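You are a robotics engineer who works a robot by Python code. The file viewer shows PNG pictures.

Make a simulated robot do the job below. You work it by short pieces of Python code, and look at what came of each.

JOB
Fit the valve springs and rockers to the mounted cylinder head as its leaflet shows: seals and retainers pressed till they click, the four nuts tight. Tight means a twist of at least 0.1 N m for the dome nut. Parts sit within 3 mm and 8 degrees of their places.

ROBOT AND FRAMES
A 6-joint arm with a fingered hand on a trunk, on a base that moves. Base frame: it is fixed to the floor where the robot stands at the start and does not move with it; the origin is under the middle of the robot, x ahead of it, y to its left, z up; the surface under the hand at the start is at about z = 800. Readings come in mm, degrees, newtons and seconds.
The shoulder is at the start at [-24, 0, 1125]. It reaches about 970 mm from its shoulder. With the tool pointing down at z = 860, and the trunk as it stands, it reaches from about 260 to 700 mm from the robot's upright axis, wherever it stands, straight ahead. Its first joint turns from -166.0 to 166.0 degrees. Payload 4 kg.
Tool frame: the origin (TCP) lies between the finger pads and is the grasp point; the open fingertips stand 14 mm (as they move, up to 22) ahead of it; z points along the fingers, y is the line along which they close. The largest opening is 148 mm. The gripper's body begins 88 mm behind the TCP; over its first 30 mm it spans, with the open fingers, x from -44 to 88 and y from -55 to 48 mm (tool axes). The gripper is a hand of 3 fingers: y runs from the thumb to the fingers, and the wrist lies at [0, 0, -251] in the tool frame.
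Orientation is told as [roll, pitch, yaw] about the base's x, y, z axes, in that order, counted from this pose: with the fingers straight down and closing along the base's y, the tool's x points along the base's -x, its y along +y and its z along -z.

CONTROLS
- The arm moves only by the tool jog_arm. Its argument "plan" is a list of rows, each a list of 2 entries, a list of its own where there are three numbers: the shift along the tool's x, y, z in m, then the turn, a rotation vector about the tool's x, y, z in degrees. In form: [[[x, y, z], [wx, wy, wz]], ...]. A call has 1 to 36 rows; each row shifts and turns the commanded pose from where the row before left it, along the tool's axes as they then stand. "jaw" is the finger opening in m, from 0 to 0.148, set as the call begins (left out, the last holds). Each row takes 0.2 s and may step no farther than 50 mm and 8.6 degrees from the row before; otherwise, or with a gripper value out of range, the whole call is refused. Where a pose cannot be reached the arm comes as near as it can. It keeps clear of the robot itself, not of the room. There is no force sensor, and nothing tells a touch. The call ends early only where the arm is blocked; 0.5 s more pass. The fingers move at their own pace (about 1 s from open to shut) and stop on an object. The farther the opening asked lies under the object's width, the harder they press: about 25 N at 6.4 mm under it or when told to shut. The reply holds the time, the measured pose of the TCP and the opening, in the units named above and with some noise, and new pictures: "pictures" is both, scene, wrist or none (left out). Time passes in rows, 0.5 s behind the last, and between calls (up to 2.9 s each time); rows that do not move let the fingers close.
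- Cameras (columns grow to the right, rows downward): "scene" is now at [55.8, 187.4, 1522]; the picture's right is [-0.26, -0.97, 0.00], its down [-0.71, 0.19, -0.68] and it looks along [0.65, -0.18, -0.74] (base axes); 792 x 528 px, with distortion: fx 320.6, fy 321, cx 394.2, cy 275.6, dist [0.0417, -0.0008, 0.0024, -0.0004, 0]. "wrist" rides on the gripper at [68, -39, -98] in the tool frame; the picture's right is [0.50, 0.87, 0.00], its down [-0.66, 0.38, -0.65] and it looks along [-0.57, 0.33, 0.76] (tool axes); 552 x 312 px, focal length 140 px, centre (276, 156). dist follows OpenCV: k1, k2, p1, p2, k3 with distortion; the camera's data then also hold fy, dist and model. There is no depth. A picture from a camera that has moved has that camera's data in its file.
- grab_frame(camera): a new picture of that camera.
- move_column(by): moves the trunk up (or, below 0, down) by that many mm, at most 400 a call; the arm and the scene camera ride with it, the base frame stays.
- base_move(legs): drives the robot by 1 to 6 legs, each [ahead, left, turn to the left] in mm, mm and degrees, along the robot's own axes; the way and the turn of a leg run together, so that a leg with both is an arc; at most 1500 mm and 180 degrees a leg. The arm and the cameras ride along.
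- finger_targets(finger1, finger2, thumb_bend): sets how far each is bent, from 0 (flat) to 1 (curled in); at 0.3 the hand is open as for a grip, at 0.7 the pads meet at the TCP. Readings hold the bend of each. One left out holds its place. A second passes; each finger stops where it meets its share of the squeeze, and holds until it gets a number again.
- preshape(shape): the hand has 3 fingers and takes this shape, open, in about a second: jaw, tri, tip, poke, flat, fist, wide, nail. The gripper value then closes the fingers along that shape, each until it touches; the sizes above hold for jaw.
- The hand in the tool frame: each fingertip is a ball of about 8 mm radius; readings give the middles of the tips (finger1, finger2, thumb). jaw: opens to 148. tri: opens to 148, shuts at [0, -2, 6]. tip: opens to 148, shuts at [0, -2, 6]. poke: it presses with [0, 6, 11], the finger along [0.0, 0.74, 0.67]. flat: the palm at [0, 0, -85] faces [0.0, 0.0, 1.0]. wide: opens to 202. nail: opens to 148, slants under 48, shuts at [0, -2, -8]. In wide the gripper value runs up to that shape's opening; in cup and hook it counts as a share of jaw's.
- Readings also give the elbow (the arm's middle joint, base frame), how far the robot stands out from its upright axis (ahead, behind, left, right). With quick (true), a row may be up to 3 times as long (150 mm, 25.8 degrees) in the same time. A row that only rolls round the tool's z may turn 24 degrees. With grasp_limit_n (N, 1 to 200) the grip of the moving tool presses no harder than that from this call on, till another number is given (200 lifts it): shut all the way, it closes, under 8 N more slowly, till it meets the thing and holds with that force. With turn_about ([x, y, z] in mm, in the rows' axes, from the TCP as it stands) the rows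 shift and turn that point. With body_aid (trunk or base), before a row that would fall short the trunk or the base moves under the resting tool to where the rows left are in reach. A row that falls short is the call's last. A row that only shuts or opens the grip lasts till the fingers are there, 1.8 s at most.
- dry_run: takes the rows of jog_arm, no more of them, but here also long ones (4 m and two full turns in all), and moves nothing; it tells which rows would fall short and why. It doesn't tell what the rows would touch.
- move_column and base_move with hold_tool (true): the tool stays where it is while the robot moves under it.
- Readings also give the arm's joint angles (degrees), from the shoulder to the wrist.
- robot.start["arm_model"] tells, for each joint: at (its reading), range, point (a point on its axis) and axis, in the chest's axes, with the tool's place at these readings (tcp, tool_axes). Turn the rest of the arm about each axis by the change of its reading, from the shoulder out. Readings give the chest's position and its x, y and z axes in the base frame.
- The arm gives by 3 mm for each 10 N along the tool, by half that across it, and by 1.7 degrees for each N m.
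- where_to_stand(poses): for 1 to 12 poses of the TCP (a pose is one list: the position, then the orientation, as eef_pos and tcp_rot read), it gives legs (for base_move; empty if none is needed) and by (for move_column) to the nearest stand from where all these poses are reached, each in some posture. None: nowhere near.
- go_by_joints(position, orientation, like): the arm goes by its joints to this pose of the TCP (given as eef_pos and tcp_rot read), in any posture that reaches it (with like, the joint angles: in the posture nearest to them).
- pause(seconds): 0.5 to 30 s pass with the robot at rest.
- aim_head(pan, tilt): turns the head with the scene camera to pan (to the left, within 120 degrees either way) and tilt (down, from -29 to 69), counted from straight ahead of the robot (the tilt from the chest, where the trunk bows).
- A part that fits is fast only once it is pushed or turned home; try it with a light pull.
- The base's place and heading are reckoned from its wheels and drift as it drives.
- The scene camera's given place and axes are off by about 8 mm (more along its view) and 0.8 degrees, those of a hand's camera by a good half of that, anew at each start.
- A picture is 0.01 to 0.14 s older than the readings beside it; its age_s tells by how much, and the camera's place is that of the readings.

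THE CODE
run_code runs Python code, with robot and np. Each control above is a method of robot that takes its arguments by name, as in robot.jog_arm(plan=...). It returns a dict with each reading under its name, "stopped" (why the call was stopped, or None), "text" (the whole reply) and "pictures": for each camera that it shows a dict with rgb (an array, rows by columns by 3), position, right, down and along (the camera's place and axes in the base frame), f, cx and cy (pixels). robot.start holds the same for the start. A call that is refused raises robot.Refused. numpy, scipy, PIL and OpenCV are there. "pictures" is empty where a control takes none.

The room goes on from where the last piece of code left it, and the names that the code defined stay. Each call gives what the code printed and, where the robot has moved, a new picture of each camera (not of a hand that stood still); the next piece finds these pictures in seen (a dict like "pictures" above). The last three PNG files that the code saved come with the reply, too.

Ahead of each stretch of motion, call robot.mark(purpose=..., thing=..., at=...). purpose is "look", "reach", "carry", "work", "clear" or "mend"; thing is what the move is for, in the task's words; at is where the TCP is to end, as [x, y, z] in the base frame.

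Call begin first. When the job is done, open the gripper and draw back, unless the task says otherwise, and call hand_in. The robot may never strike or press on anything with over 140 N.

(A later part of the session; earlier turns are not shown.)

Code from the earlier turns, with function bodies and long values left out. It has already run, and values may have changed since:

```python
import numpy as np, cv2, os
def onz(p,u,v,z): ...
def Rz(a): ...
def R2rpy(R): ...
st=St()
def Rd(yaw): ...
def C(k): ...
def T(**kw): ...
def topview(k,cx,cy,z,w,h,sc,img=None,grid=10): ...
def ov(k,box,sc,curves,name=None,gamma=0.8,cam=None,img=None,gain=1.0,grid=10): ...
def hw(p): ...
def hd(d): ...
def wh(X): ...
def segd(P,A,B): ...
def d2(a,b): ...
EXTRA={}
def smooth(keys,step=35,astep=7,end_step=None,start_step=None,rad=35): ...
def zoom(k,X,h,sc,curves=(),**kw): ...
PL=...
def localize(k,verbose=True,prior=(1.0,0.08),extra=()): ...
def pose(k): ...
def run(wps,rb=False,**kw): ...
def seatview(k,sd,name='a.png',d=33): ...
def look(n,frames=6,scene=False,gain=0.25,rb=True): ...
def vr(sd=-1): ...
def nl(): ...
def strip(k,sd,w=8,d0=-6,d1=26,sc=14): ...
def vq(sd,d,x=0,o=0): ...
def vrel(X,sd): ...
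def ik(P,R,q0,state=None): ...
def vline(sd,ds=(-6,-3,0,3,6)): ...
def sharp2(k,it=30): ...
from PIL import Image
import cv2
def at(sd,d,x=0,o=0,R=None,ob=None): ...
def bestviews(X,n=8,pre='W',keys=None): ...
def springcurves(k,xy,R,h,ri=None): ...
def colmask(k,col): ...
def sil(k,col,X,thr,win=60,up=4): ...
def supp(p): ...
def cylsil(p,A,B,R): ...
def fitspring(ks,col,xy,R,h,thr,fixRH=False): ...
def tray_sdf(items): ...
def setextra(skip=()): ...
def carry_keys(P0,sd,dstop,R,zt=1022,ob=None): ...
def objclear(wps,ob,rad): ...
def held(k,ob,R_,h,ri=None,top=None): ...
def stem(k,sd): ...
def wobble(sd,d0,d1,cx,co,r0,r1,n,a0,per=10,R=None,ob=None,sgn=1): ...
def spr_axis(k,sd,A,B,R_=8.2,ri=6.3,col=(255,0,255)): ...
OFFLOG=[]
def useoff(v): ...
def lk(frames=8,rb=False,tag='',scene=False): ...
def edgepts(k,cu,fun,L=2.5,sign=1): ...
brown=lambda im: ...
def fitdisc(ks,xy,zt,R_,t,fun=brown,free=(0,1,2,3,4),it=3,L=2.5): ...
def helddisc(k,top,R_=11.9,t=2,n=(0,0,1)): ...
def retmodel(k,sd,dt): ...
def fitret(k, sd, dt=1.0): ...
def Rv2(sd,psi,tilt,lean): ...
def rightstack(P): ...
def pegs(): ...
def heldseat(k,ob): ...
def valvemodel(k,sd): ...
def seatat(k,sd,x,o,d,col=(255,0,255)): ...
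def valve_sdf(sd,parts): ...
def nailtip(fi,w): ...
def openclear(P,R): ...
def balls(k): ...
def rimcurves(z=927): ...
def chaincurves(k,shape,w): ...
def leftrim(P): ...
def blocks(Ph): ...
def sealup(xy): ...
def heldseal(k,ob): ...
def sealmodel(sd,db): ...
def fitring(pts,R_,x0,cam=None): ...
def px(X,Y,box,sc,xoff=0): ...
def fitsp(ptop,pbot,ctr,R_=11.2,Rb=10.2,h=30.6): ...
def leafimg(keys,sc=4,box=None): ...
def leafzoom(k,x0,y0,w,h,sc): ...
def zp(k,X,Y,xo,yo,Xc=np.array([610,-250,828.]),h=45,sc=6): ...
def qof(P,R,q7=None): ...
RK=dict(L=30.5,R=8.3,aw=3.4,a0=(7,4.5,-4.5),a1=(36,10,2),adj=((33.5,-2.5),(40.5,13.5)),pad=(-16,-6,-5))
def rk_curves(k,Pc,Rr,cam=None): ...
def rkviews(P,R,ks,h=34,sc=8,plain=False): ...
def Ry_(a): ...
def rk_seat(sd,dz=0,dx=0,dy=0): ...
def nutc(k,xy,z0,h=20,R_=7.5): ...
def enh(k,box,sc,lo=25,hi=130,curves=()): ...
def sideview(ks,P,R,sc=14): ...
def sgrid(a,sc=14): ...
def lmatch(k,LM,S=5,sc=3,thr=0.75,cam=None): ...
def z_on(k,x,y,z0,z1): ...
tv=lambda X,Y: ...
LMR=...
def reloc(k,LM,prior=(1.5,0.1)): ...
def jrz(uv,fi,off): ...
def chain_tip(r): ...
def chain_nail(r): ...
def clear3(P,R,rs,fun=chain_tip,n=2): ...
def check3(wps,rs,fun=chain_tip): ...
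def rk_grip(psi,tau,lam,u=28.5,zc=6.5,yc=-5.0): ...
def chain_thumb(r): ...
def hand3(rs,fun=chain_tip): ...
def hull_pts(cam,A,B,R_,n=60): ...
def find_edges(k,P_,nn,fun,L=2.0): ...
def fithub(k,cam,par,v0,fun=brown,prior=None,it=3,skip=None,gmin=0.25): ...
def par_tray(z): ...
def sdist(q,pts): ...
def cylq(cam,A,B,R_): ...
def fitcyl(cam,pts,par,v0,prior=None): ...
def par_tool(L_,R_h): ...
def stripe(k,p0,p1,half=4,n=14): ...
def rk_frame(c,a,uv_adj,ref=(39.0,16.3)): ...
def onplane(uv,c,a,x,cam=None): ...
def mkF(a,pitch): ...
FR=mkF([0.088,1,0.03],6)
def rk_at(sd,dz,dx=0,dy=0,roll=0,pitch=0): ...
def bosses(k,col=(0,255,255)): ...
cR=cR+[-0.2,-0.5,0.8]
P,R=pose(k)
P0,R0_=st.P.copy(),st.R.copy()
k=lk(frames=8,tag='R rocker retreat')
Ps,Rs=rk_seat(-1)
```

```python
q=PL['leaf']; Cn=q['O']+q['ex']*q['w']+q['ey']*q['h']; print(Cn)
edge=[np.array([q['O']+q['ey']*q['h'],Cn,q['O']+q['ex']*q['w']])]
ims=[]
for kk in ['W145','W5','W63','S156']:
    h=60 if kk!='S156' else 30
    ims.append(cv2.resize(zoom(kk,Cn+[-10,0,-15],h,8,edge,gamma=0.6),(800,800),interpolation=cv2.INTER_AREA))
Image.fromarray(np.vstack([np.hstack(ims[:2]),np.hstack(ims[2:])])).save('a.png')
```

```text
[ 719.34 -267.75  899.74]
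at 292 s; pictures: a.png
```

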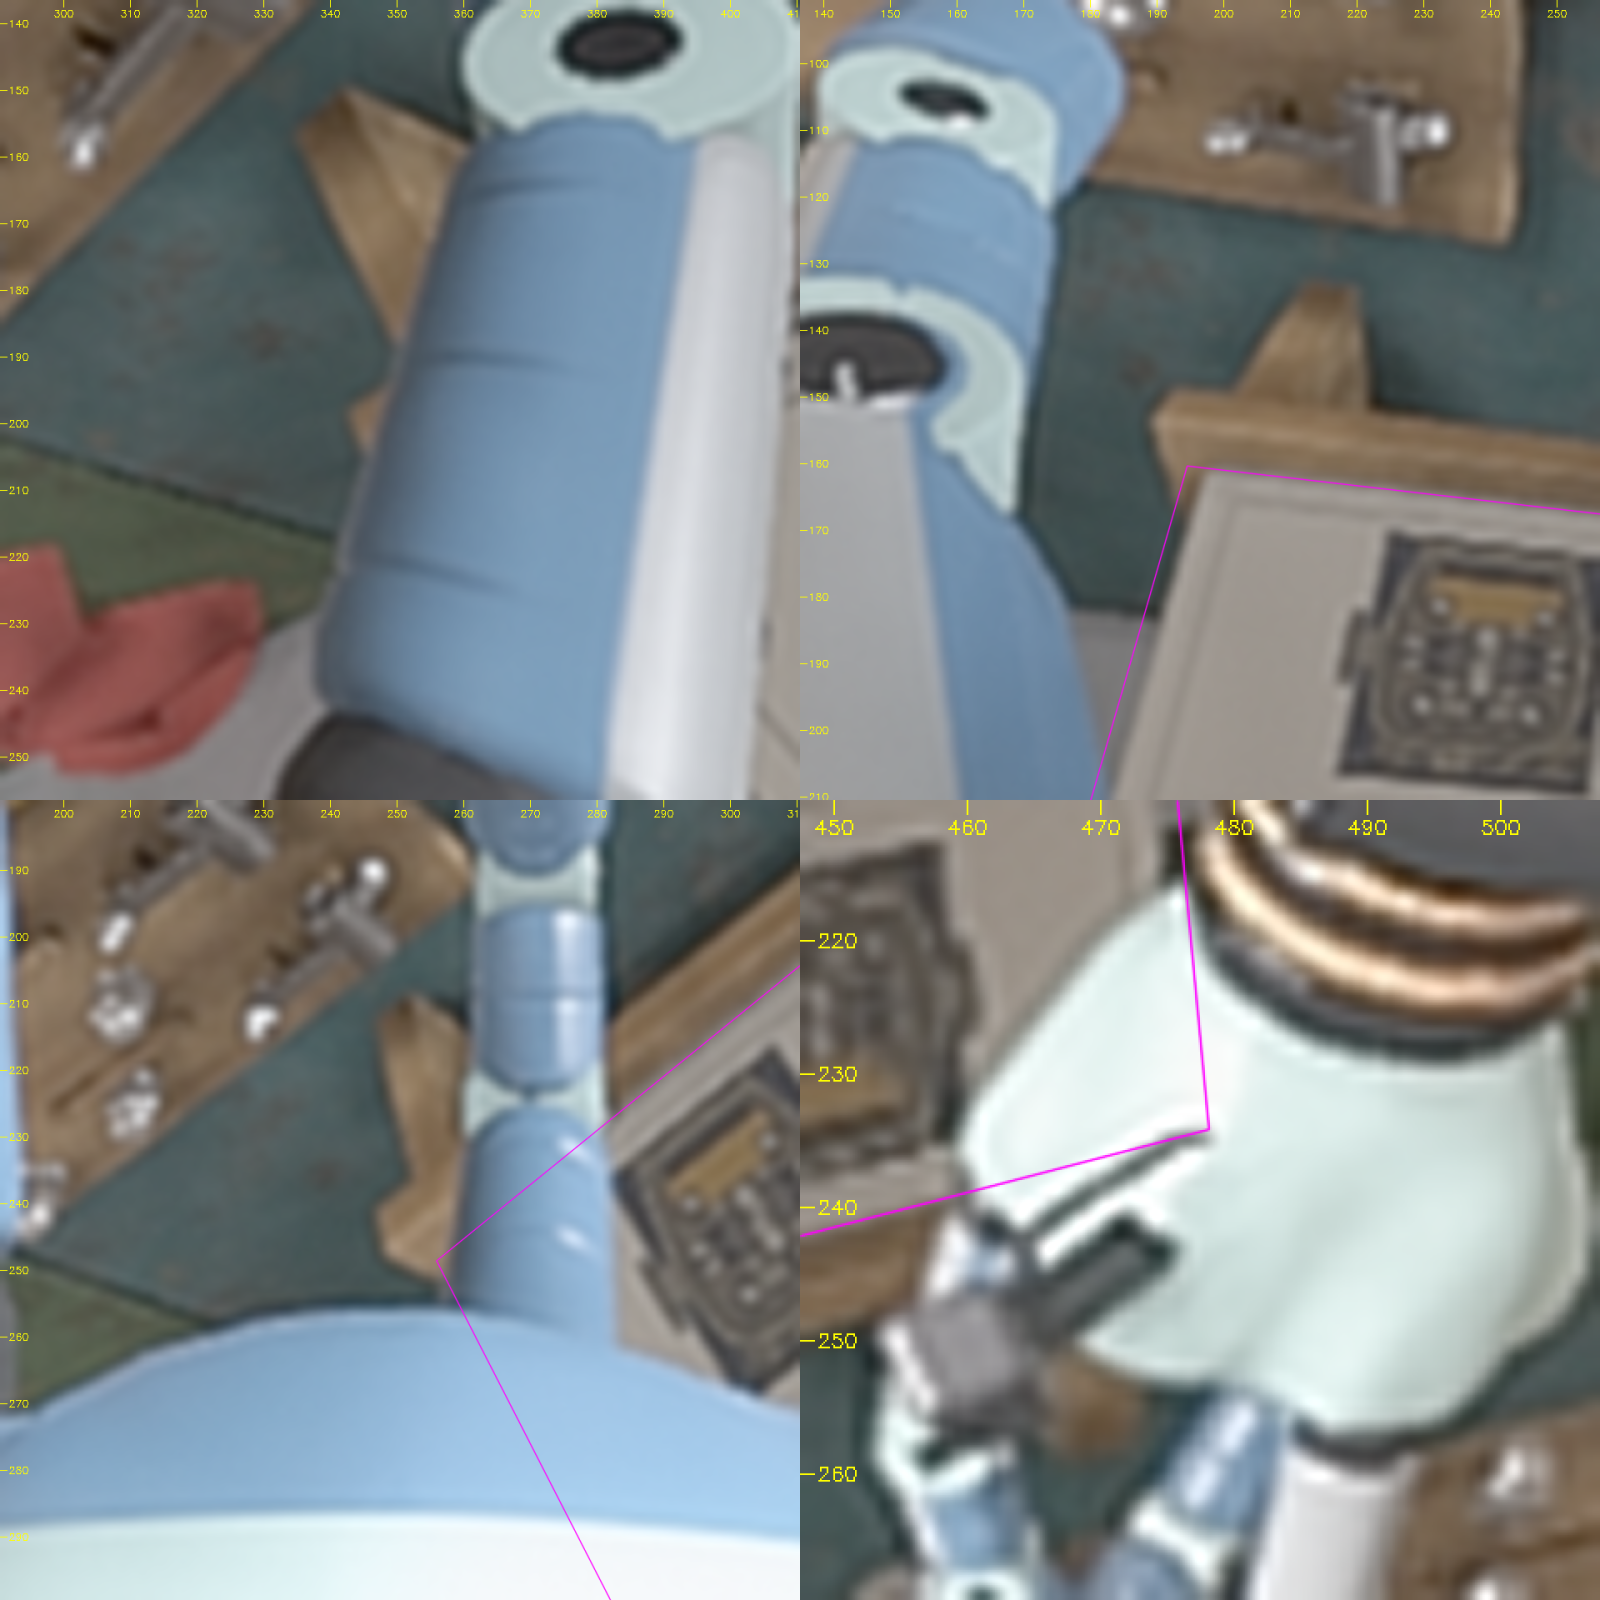

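```python
print('bar corner a',T(W145=(342.8,198.5),W5=(189.3,153),W63=(247,241.5)))
print('leg foot',T(W145=(342.8,150),W5=(219.7,133.5),W63=(252.5,208.5)))
print([onz(C('W5'),*p,z) for p,z in [((191.5,149.8),885),((250,156),885),((189.3,153),895)]])
```

```text
bar corner a (array([ 744.37, -298.07,  857.13]), array([-0.14, -0.44,  0.59, -0.01, -0.21,  1.07]))
leg foot (array([ 709.83, -246.6 ,  809.1 ]), array([-0.05, -0.13,  0.15,  0.14, -0.17,  0.23]))
[array([ 706.95, -278.11,  885.  ]), array([ 694.76, -165.19,  885.  ]), array([ 706.65, -277.73,  895.  ])]
at 292 s; pictures: none, as the robot has not moved
```

```python
def stand_sdf(Ph):
    Pw=hw(Ph); xf=703+(-263-Pw[:,1])*0.084
    return np.minimum(d2(d2(xf-Pw[:,0],abs(Pw[:,2]-888)-14),-280-Pw[:,1]),d2(d2(((xf+15+(Pw[:,2]-900)*0.575)-Pw[:,0])*0.87,880-Pw[:,2]),-270-Pw[:,1]))
EXTRA['stand']=stand_sdf
def rk_sdf(sd):
    def f(Ph):
        Pw=hw(Ph); Ps,Rs=rk_seat(sd); W=lambda v:Ps+Rs@np.array(v,float)
        return np.min([segd(Pw,W([-15,0,0]),W([15,0,0]))-8.7,segd(Pw,W([0,-7,4]),W([0,-35,6]))-4.5,segd(Pw,W([0,-35,2]),W([0,-39.5,11]))-5,segd(Pw,W([-5.5,6,-2]),W([-5.5,17,-6]))-4.5],0)
    return f
EXTRA['rkR']=rk_sdf(-1)
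PB=np.array([639.5,-234.6,833.]); RB=Rz(2.0)
Pg_,Rg_=rk_grip(90,0,0,29.5,13.2-5.8,-4.5); Pg=PB+RB@Pg_; Rg=RB@Rg_; print(Pg,R2rpy(Rg),clear3(Pg,Rg,(18,18,18),n=3))
robot.mark(purpose='reach',thing='rocker',at=[float(v) for v in Pg])
useoff([1.5,-0.6,2.3])
keys=[(st.P+[2,-12,22],None),(np.array([560,-200,1015.]),Rd(-150)),(np.array([600,-255,950.]),Rd(-225)),(Pg+[-8,0,50],Rg),(Pg+[0,0,17],Rg)]
wps=smooth(keys,40,8.4,end_step=9,start_step=20); check3(wps,(18,18,18))
r=run(wps,jaw=0.021)
k=lk(frames=10,tag='Rtray approach')
Image.fromarray(np.hstack([ov(k,(220,95,320,195),8,rk_curves(k,PB,RB)+balls(k),gamma=0.6,grid=5),ov(k,(220,95,320,195),8,[],gamma=0.6,grid=5)])).save('a.png')
```

```text
[ 636.03 -264.24  846.2 ] [ 0.  0. 92.] [(3.8, 'rtray', 'f0l2'), (7.8, 'stand', 'f2l0'), (83.3, 'flange', 'f1l0')]
rows 24 min clear (8.1, 'stand', 'f2l0') at row 23
t 297.0 pos [635.7, -266.5, 861.8] rot [0.0, 0.0, 92.1] w 19.8 stop None | err [-0.33 -2.26 -1.4 ] aerr [ 0.  -0.   0.1] | q [22.1, 68.4, 0.0, 32.6, 3.0, 72.0, 155.1]
  tips [[16.0, 8.8, 6.7], [-15.9, 9.0, 6.0], [0.1, -19.4, 6.3]] [0.65, 0.65, 0.65]
  loc W160 [-0.03  1.09  0.49  0.02  0.02 -0.04] n {'table': 4} med 0.39 sd [0.91 0.52 0.65]
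  true [ 636.58 -264.98  861.44] true-cmd [ 0.54 -0.74 -1.76] [ 0.02  0.01 -0.03]
  raw offset [ 2.04 -1.34  0.54] Rtray approach
at 297 s; pictures: scene, wrist, a.png
```

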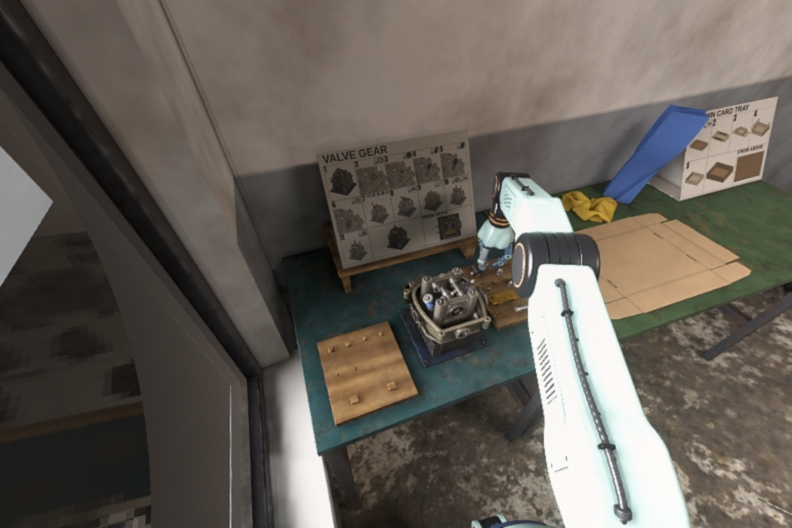

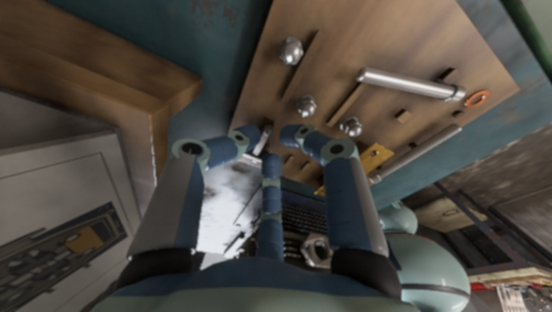

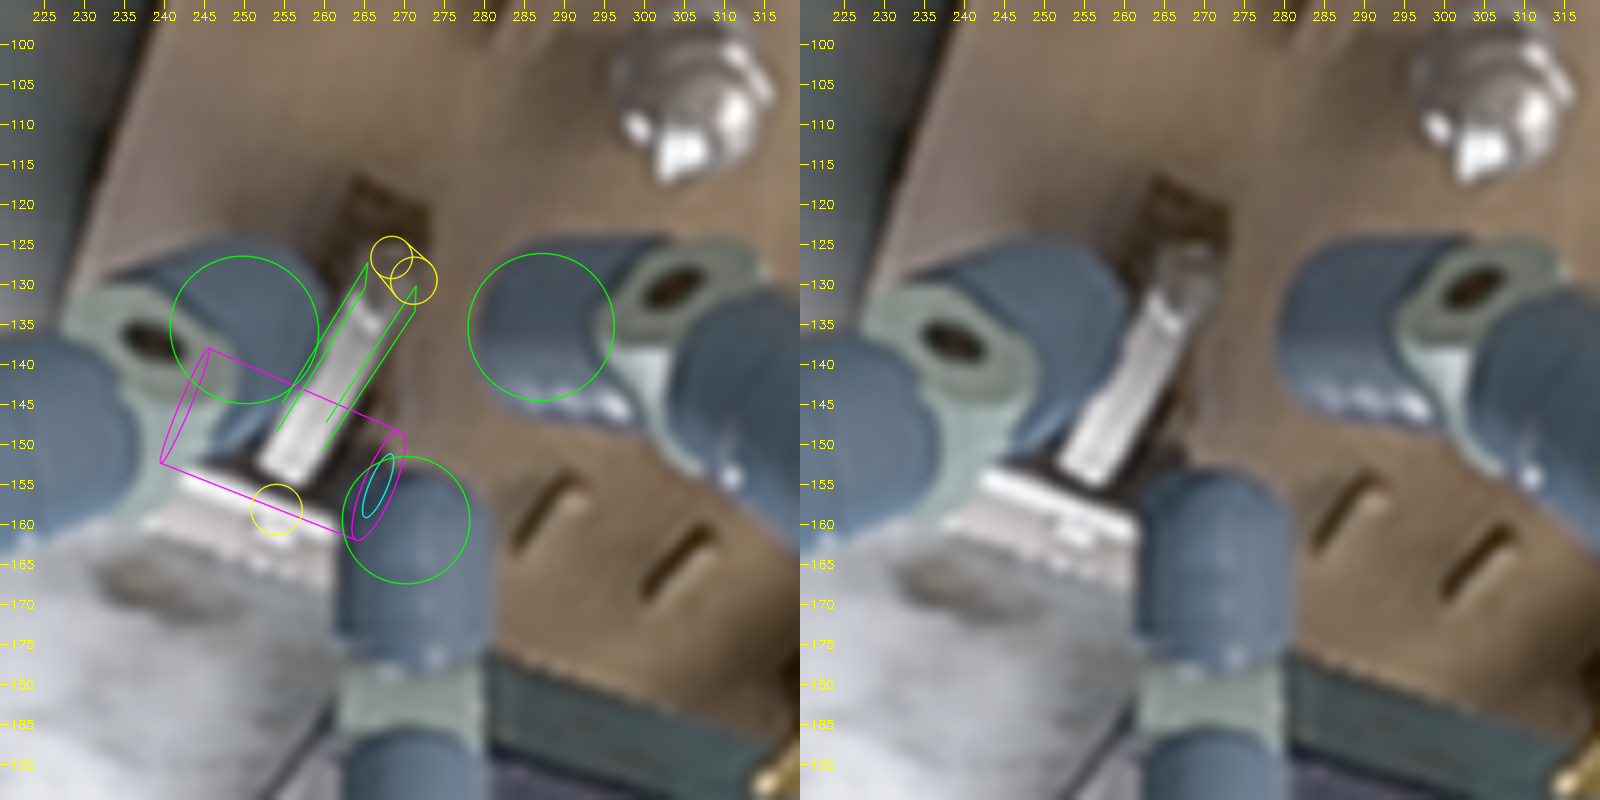

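```python
Image.fromarray(ov(k,(240,0,530,200),6,[l[1][None] for l in LMR],gamma=0.7,grid=10)).save('a.png')
Image.fromarray(np.hstack([enh(k,(235,108,285,170),16,20,200),enh('W145',(292,108,342,170),16,20,200)])).save('b.png')
```

```text
at 297 s; pictures: a.png, b.png
```

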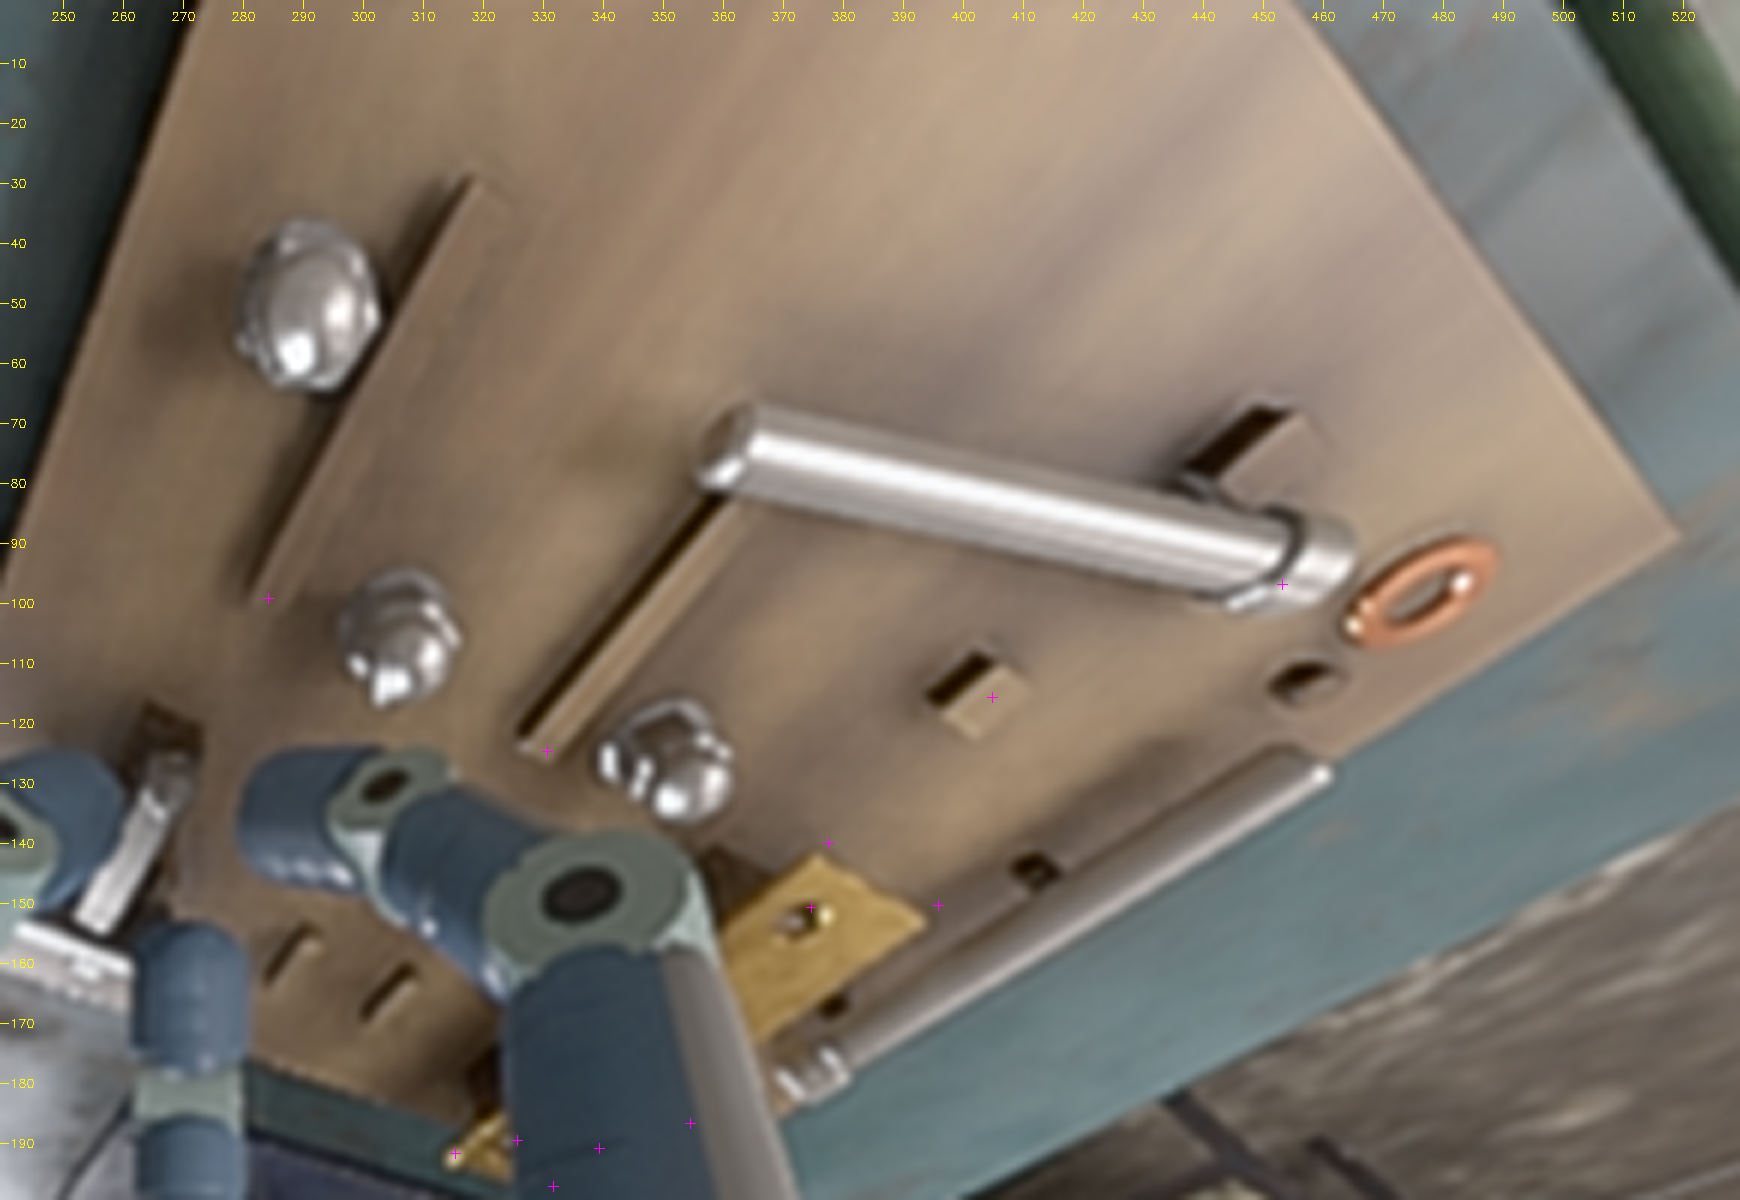

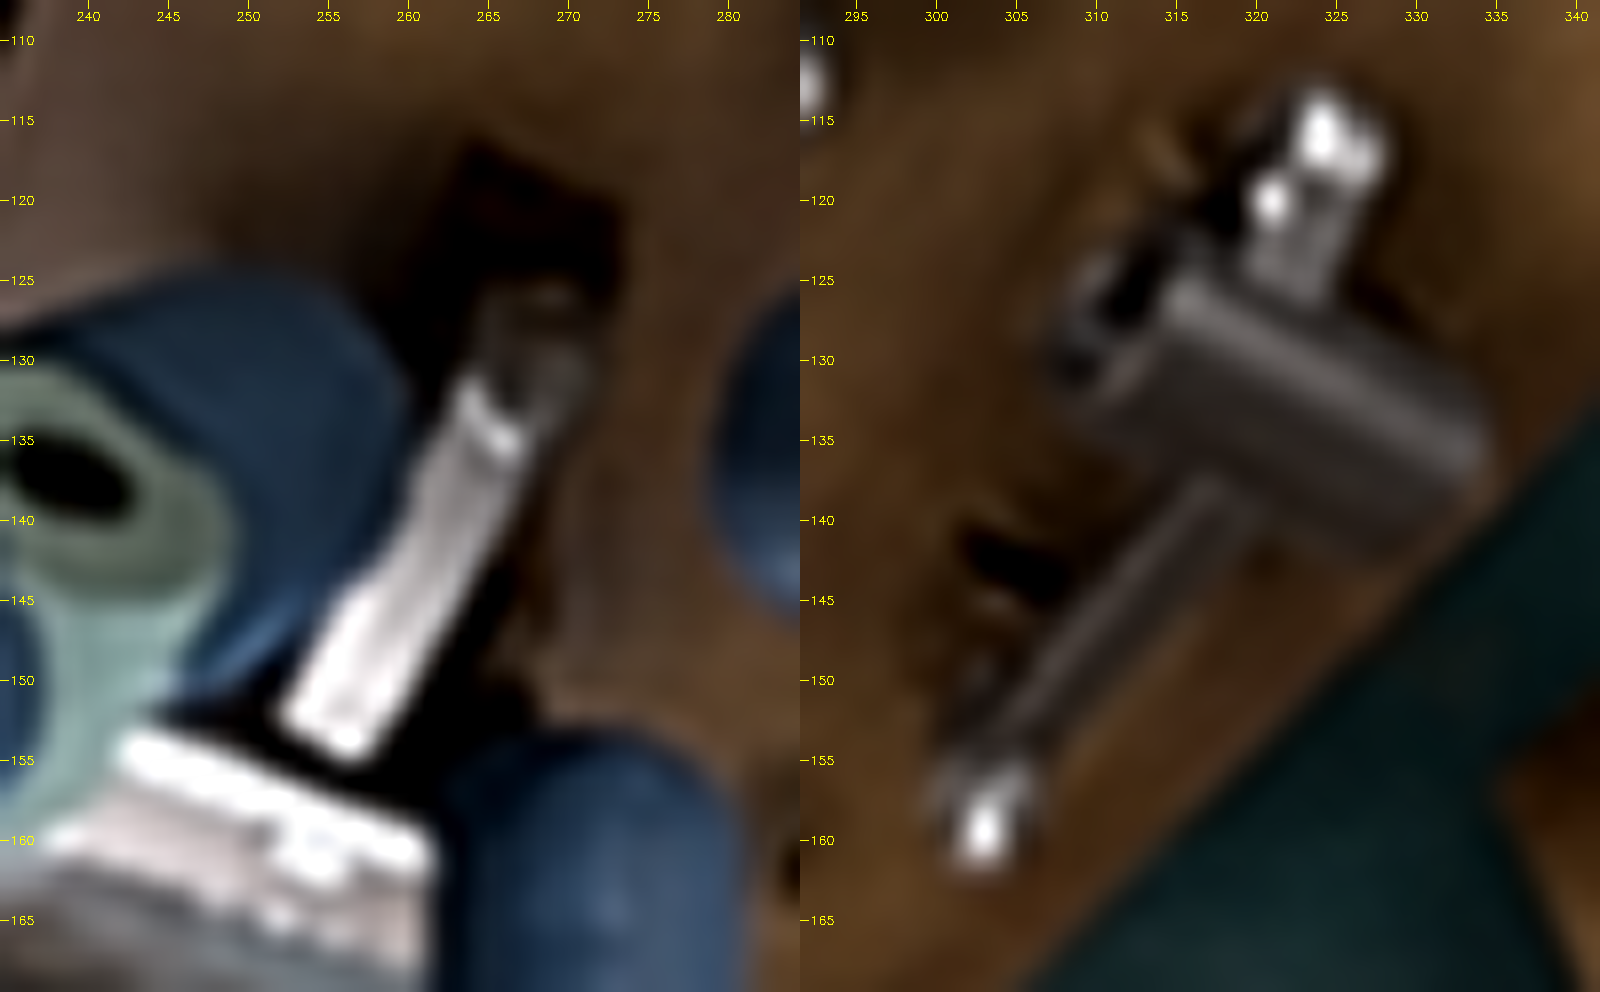

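```python
OBS={
'holeR':dict(W145=(210.7,134.2),W160=(372.3,153.0)),
'holeL':dict(W145=(230.6,66.2)),
'pFR':dict(W145=(217.3,144),W160=(376.3,142)),
'pNR':dict(W145=(191,134),W160=(393.7,153)),
'pFL':dict(W145=(246.5,59.5),W160=(314.3,193)),
'block':dict(W145=(205.5,150.7),W160=(403.3,116.3)),
'strip':dict(W145=(255.5,146),W160=(329,125)),
'n1':dict(W145=(237.8,148.3),W160=(354.5,129.5),W5=(170.7,53.6)),
'n2':dict(W145=(275,160.3),W160=(306.3,109),W5=(181.3,90.3),W63=(208,212.3),W99=(123.7,70.7)),
'n3':dict(W145=(284.7,178.8),W160=(291,52),W63=(209.3,227),W99=(112.3,79.8)),
's2tip':dict(W145=(250.5,172.3),W160=(361,74)),
'junc':dict(W145=(318,138.3),W160=(254.5,153.7)),
'adj':dict(W145=(303,159.7),W160=(268.5,130)),
}
# add plate points as seen from the far, well localised views
for nm,kk,z in [('holeL','W5',0)]: pass
for nm,o in OBS.items():
    if len(o)>1:
        X,res=T(**o); print(nm,X,res.round(1))
ims=[]
for kk in ['W5','W146','W148','W154']:
    ims.append(topview(kk,520,-270,840,130,60,10))
Image.fromarray(np.vstack(ims[:2]+[topview('W145',520,-270,840,130,60,10)])).save('a.png')
Image.fromarray(np.vstack([topview('W160',520,-270,840,130,60,10),topview('W6',520,-270,840,130,60,10),topview('W63',520,-270,840,130,60,10)])).save('b.png')
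```

```text
holeR [ 527.33 -304.22  839.91] [ 0.7 -0.5  0.7  0.2]
pFR [ 538.02 -315.41  839.88] [ 0. -0.  0.  0.]
pNR [ 507.2  -316.5   840.08] [ 0.6 -0.5  0.6  0.2]
pFL [ 531.81 -213.37  840.29] [ 0.3 -0.1  0.5 -0. ]
block [ 527.31 -347.2   825.71] [ 0.8 -0.6  0.6  0.2]
strip [ 584.95 -301.11  825.87] [ 1.  -0.3  0.7  0. ]
n1 [ 563.45 -312.61  832.95] [ 0.2 -0.6  0.6  0.  -0.   0.6]
n2 [ 618.77 -304.94  834.  ] [0.2 0.4 2.5 0.  0.7 1.8 0.6 0.4 1.4 0.8]
n3 [ 656.42 -331.6   834.02] [ 1.1  0.7  1.4 -0.   1.   0.8  1.4  0.8]
s2tip [ 600.43 -348.6   831.51] [ 0.5 -0.3  0.3  0. ]
junc [ 639.74 -238.66  842.78] [ 1.1  0.1  1.  -0.3]
adj [ 642.9  -273.49  846.9 ] [ 0.1 -0.   0.1 -0. ]
at 297 s; pictures: a.png, b.png
```

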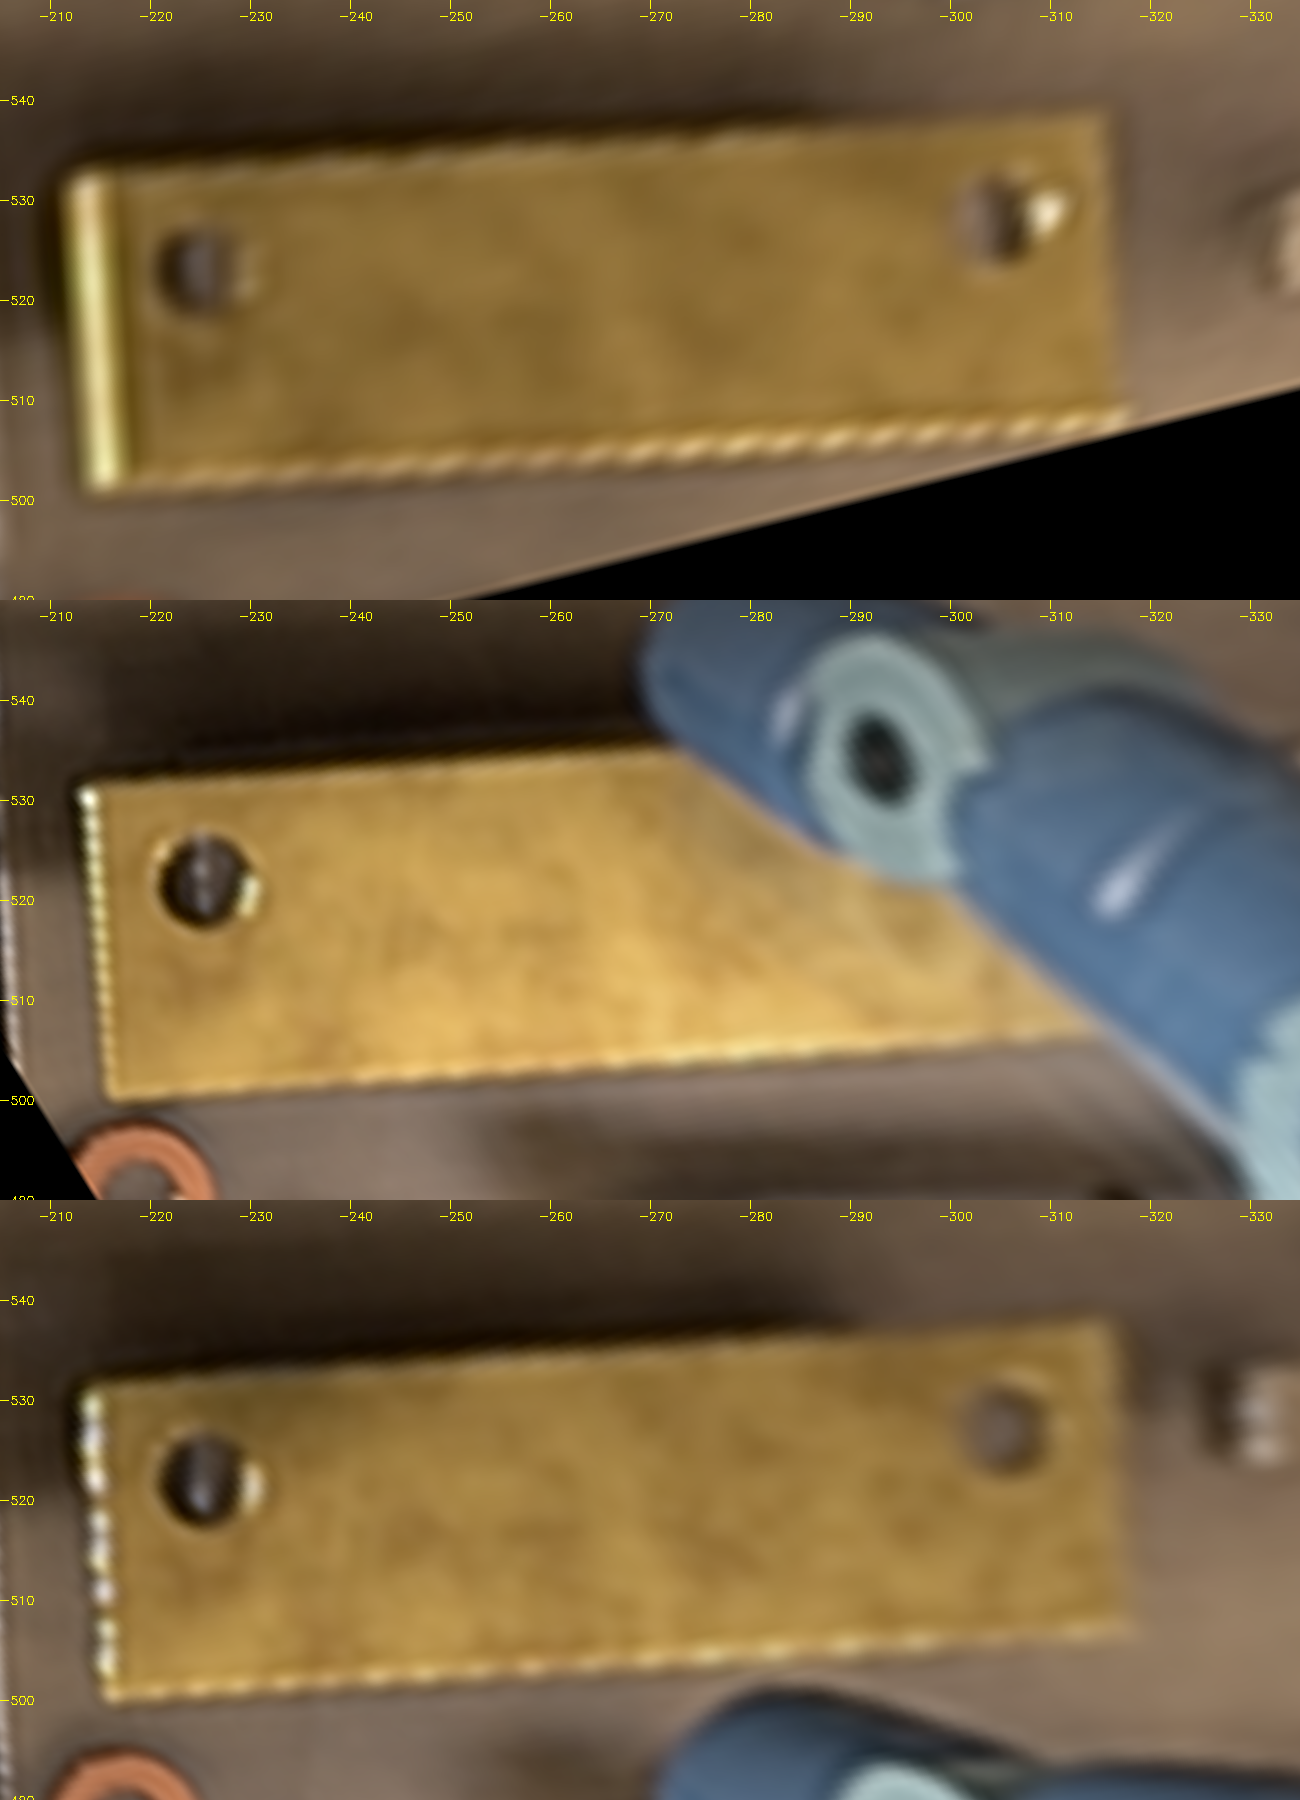

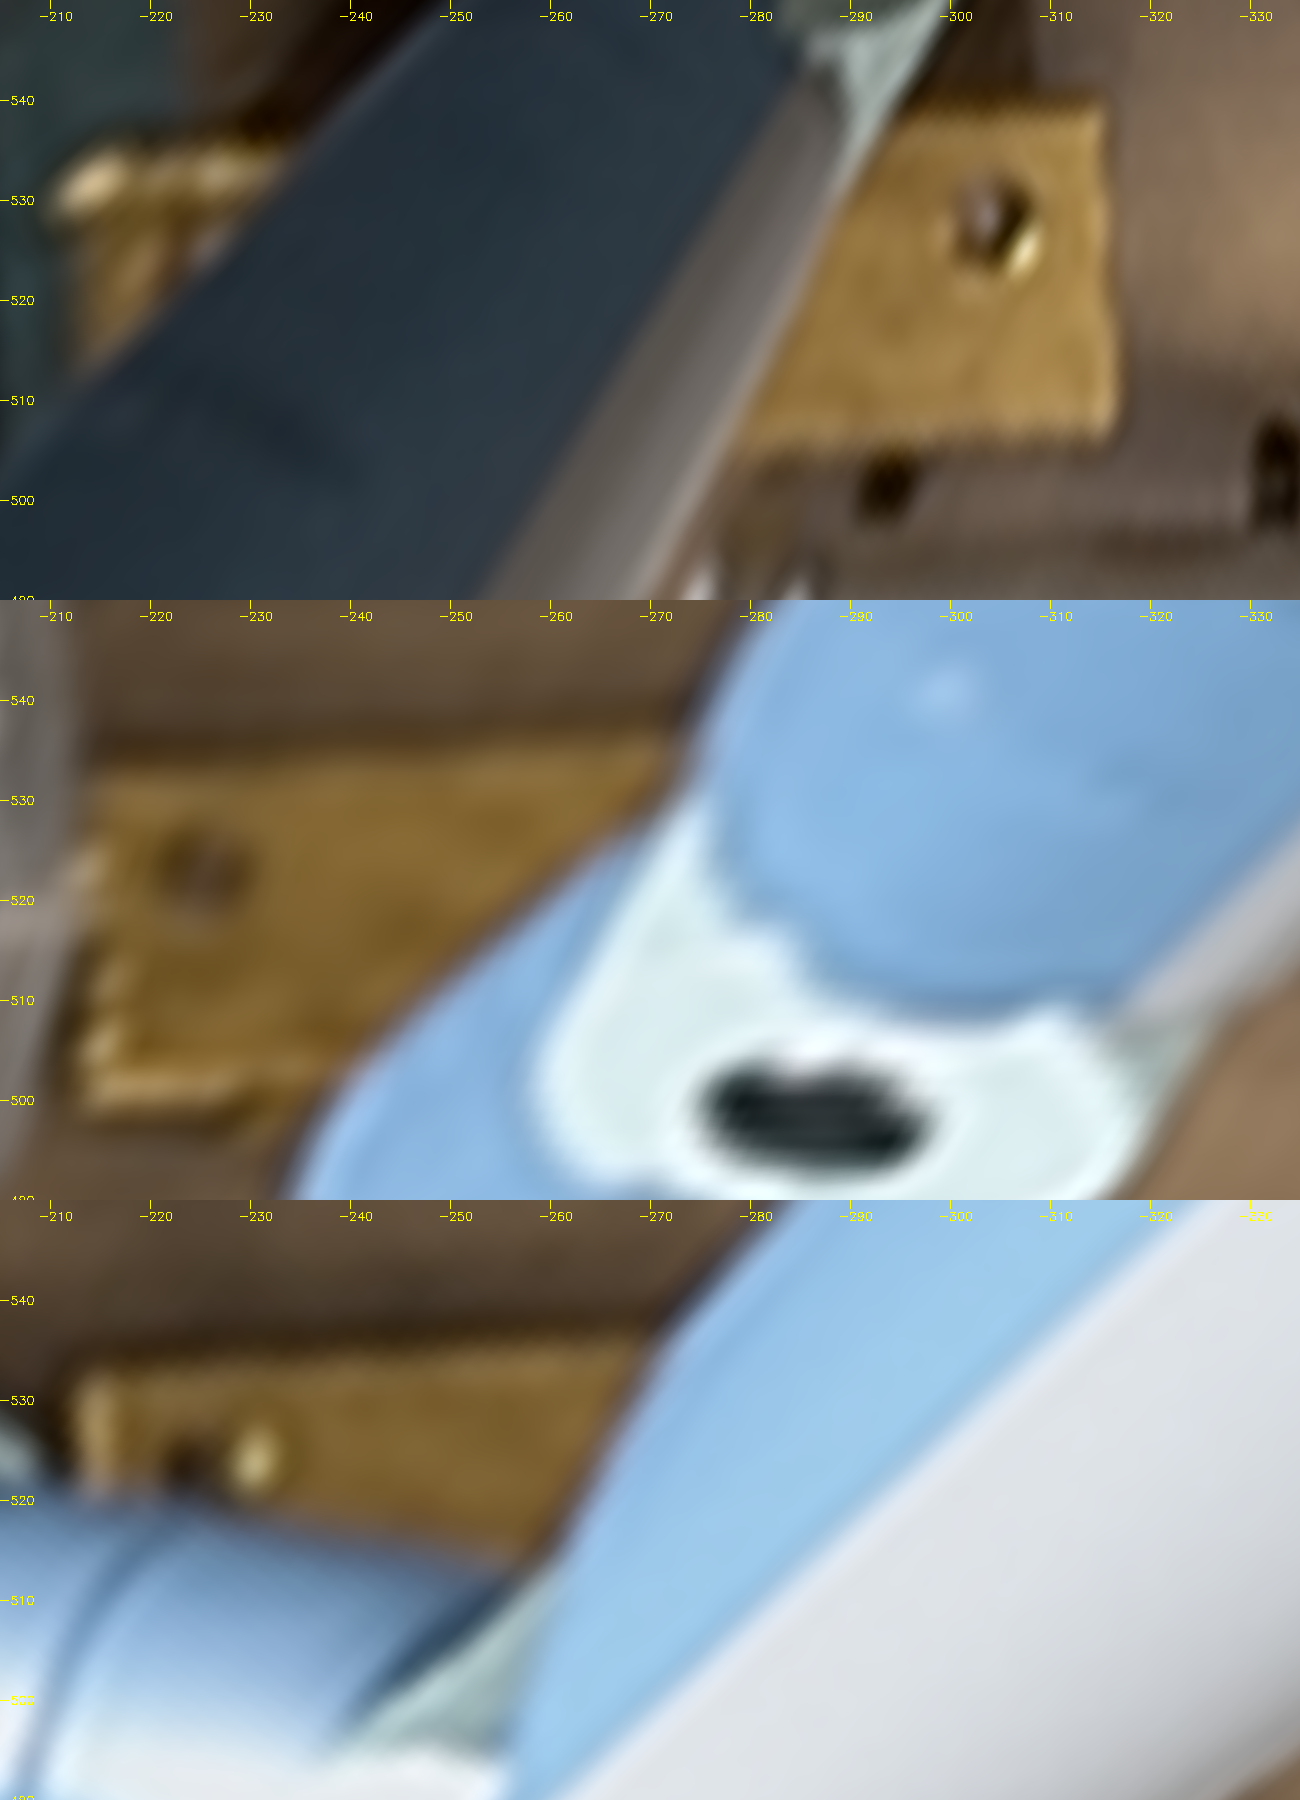

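```python
ZP=840.0
LMR=[('W145',z_on('W145',*tv(*p),830,z),h) for p,z,h in [((288,1018),ZP,7),((802,985),ZP,7),((214,960),ZP,6),((228,1158),ZP,6),((868,918),ZP,6),((882,1110),ZP,6),((237,1241),822.5,10),((368,1297),825,6),((985,972),825.7,8),((715,640),825.7,6)]]
ex_=[(onz(C('W145'),*OBS[n]['W145'],z),OBS[n]['W160']) for n,z in [('holeR',840),('pFR',840),('pNR',840),('pFL',840),('block',825.7),('strip',825.7)]]
localize('W160',True,(1.5,0.1),ex_); P,R=pose('W160'); print(P,P-st.P,P-(st.P-st.off))
for nm,o in OBS.items():
    if len(o)>1:
        X,res=T(**o); print(nm,X,res.round(1))
PB=np.array([639.0,-233.8,834.]); RB=Rz(3.0)
RK.update(a0=(5,7.8,1.5),a1=(34,8.8,2.8))
Image.fromarray(np.hstack([enh(k,(235,108,285,170),16,20,200,rk_curves(k,PB,RB)),enh('W145',(292,108,342,170),16,20,200,rk_curves('W145',PB,RB))])).save('b.png')
```

```text
loc W160 [-0.96 -0.27  0.79  0.   -0.03 -0.1 ] n {'table': 4, 'x': 6} med 0.84 sd [0.65 0.42 0.61]
[ 635.81 -266.33  861.68] [-0.22 -2.09 -1.52] [ 1.28 -2.69  0.78]
holeR [ 526.88 -305.19  839.8 ] [ 0.1 -0.1  0.1  0. ]
pFR [ 537.56 -316.44  839.83] [-0.6  0.4 -0.5 -0.1]
pNR [ 506.75 -317.53  839.98] [ 0.1 -0.1  0.1  0. ]
pFL [ 531.53 -213.67  840.06] [-0.1  0.  -0.2  0. ]
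block [ 526.86 -348.32  825.79] [ 0.3 -0.2  0.2  0.1]
strip [ 584.4  -302.07  825.73] [ 0.3 -0.1  0.2  0. ]
n1 [ 563.18 -313.37  832.89] [-0.2 -0.3 -0.3  0.  -0.6  0.2]
n2 [ 618.47 -305.6   833.69] [-0.2  0.4  1.5  0.1  0.3  1.5  0.2  0.4  1.3  0.4]
n3 [ 655.94 -332.64  833.52] [0.4 0.8 0.7 0.  0.5 0.8 1.2 0.2]
s2tip [ 599.79 -349.81  831.63] [-0.2  0.1 -0.1 -0. ]
junc [ 639.27 -239.09  842.49] [ 0.5  0.1  0.5 -0.1]
adj [ 642.32 -274.21  846.58] [-0.6  0.  -0.4  0.1]
at 297 s; pictures: b.png
```

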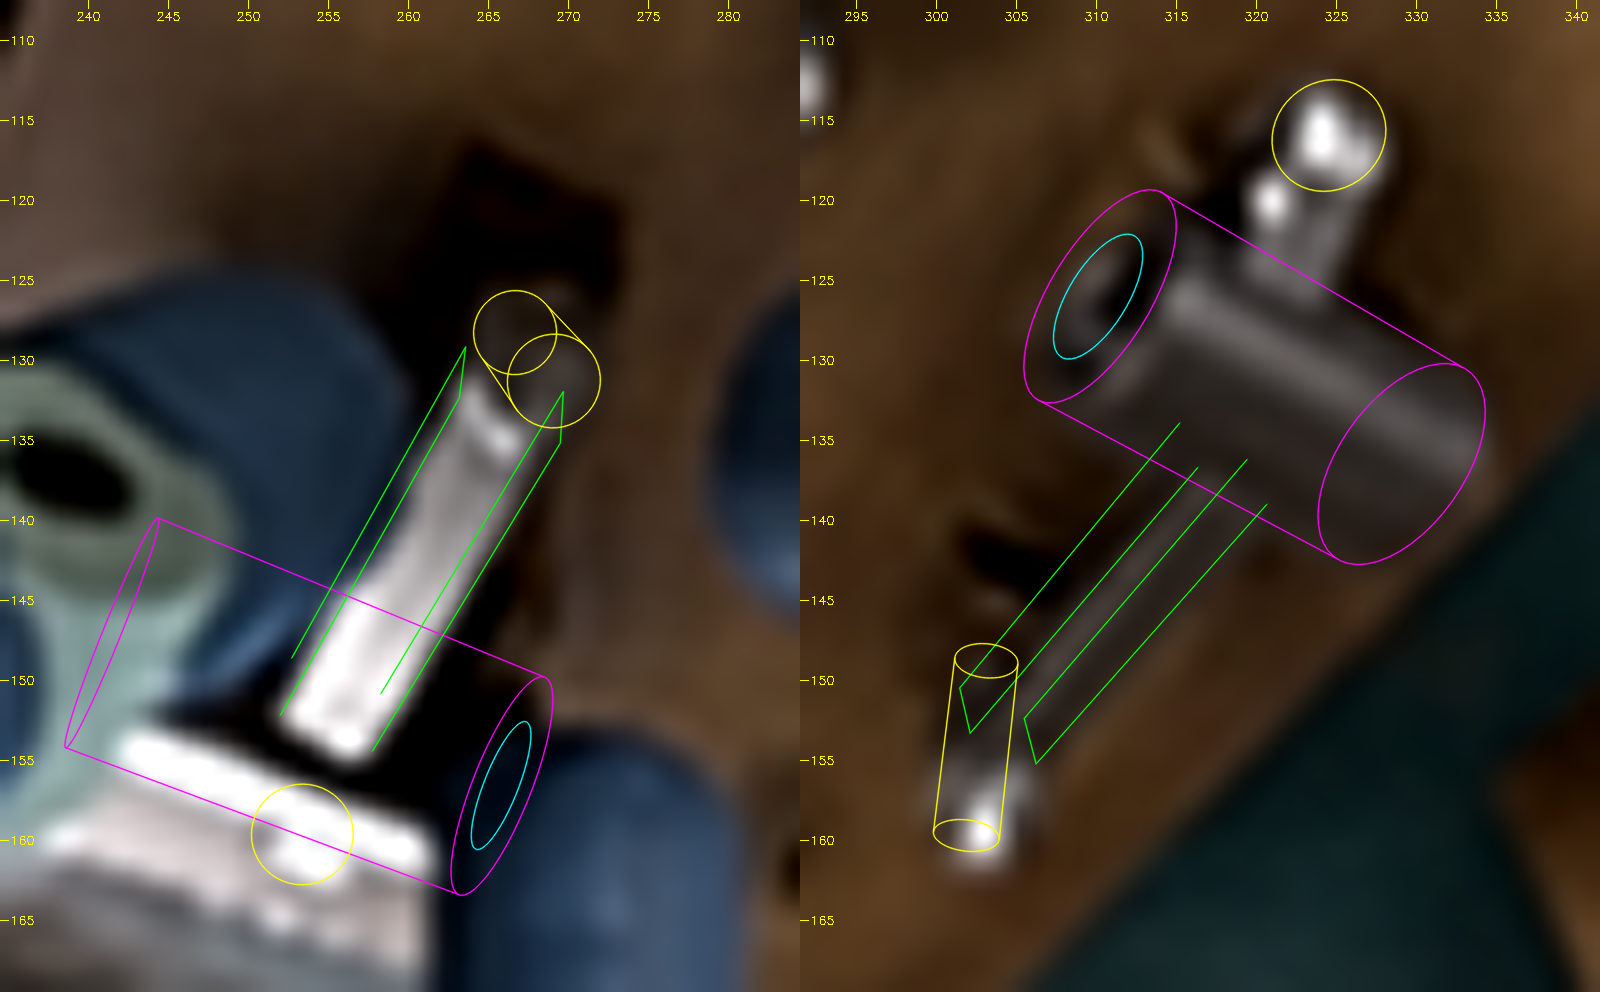

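```python
PB=np.array([639.3,-233.8,834.]); RB=Rz(3.2)
LMR2=[('W160',onz(C('W160'),u,v,z),h) for u,v,z,h in [(372.3,153,840,6),(376.3,142,840,5),(393.7,153,840,5),(403.3,116.3,825.7,8),(329,125,825.7,6),(476,98.3,822.5,10),(319,30,825,6),(281,99,825,6),(456,69,827,7),(457,113,824,6)]]
useoff([1.3,-2.2,1.2])
Pg_,Rg_=rk_grip(90,0,0,30.2,6.3,-4.6); Pg=PB+RB@Pg_; Rg=RB@Rg_; print(Pg)
r=run([(Pg+[0,0,z],Rg,50) for z in (10,5,1.5,0)])
k=look(nl(),8,rb=False); P,R=reloc(k,LMR2); print('TCP in rocker',RB.T@(P-PB),'want',Pg_)
Image.fromarray(np.hstack([ov(k,(230,110,310,190),10,rk_curves(k,PB,RB)+balls(k),gamma=0.6,grid=5),ov(k,(230,110,310,190),10,[],gamma=0.6,grid=5)])).save('a.png')
```

```text
[ 636.39 -264.21  846.1 ]
t 298.0 pos [637.7, -266.2, 847.0] rot [0.1, -0.1, 93.1] w 20.3 stop None | err [ 1.31 -1.99  0.9 ] aerr [ 0.09  0.11 -0.1 ] | q [21.9, 70.1, 0.0, 31.5, 3.0, 71.5, 154.2]
  tips [[16.0, 8.8, 6.7], [-15.1, 9.4, 4.9], [0.1, -19.4, 6.3]] [0.65, 0.65, 0.65]
no matches
  true [ 638.42 -264.89  847.42] true-cmd [ 2.03 -0.68  1.32] [0.06 0.05 0.01]
  loc W161 [-1.33 -0.06 -0.44 -0.01 -0.01 -0.06] n {'x': 5} med 0.22 sd [0.67 0.38 0.57]
  true [ 637.16 -264.94  846.96] true-cmd [ 0.77 -0.73  0.86] raw [ 2.07 -2.93  2.06]
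TCP in rocker [ -3.87 -30.97  12.96] want [ -4.6 -30.2  12.1]
at 298 s; pictures: scene, wrist, a.png
```

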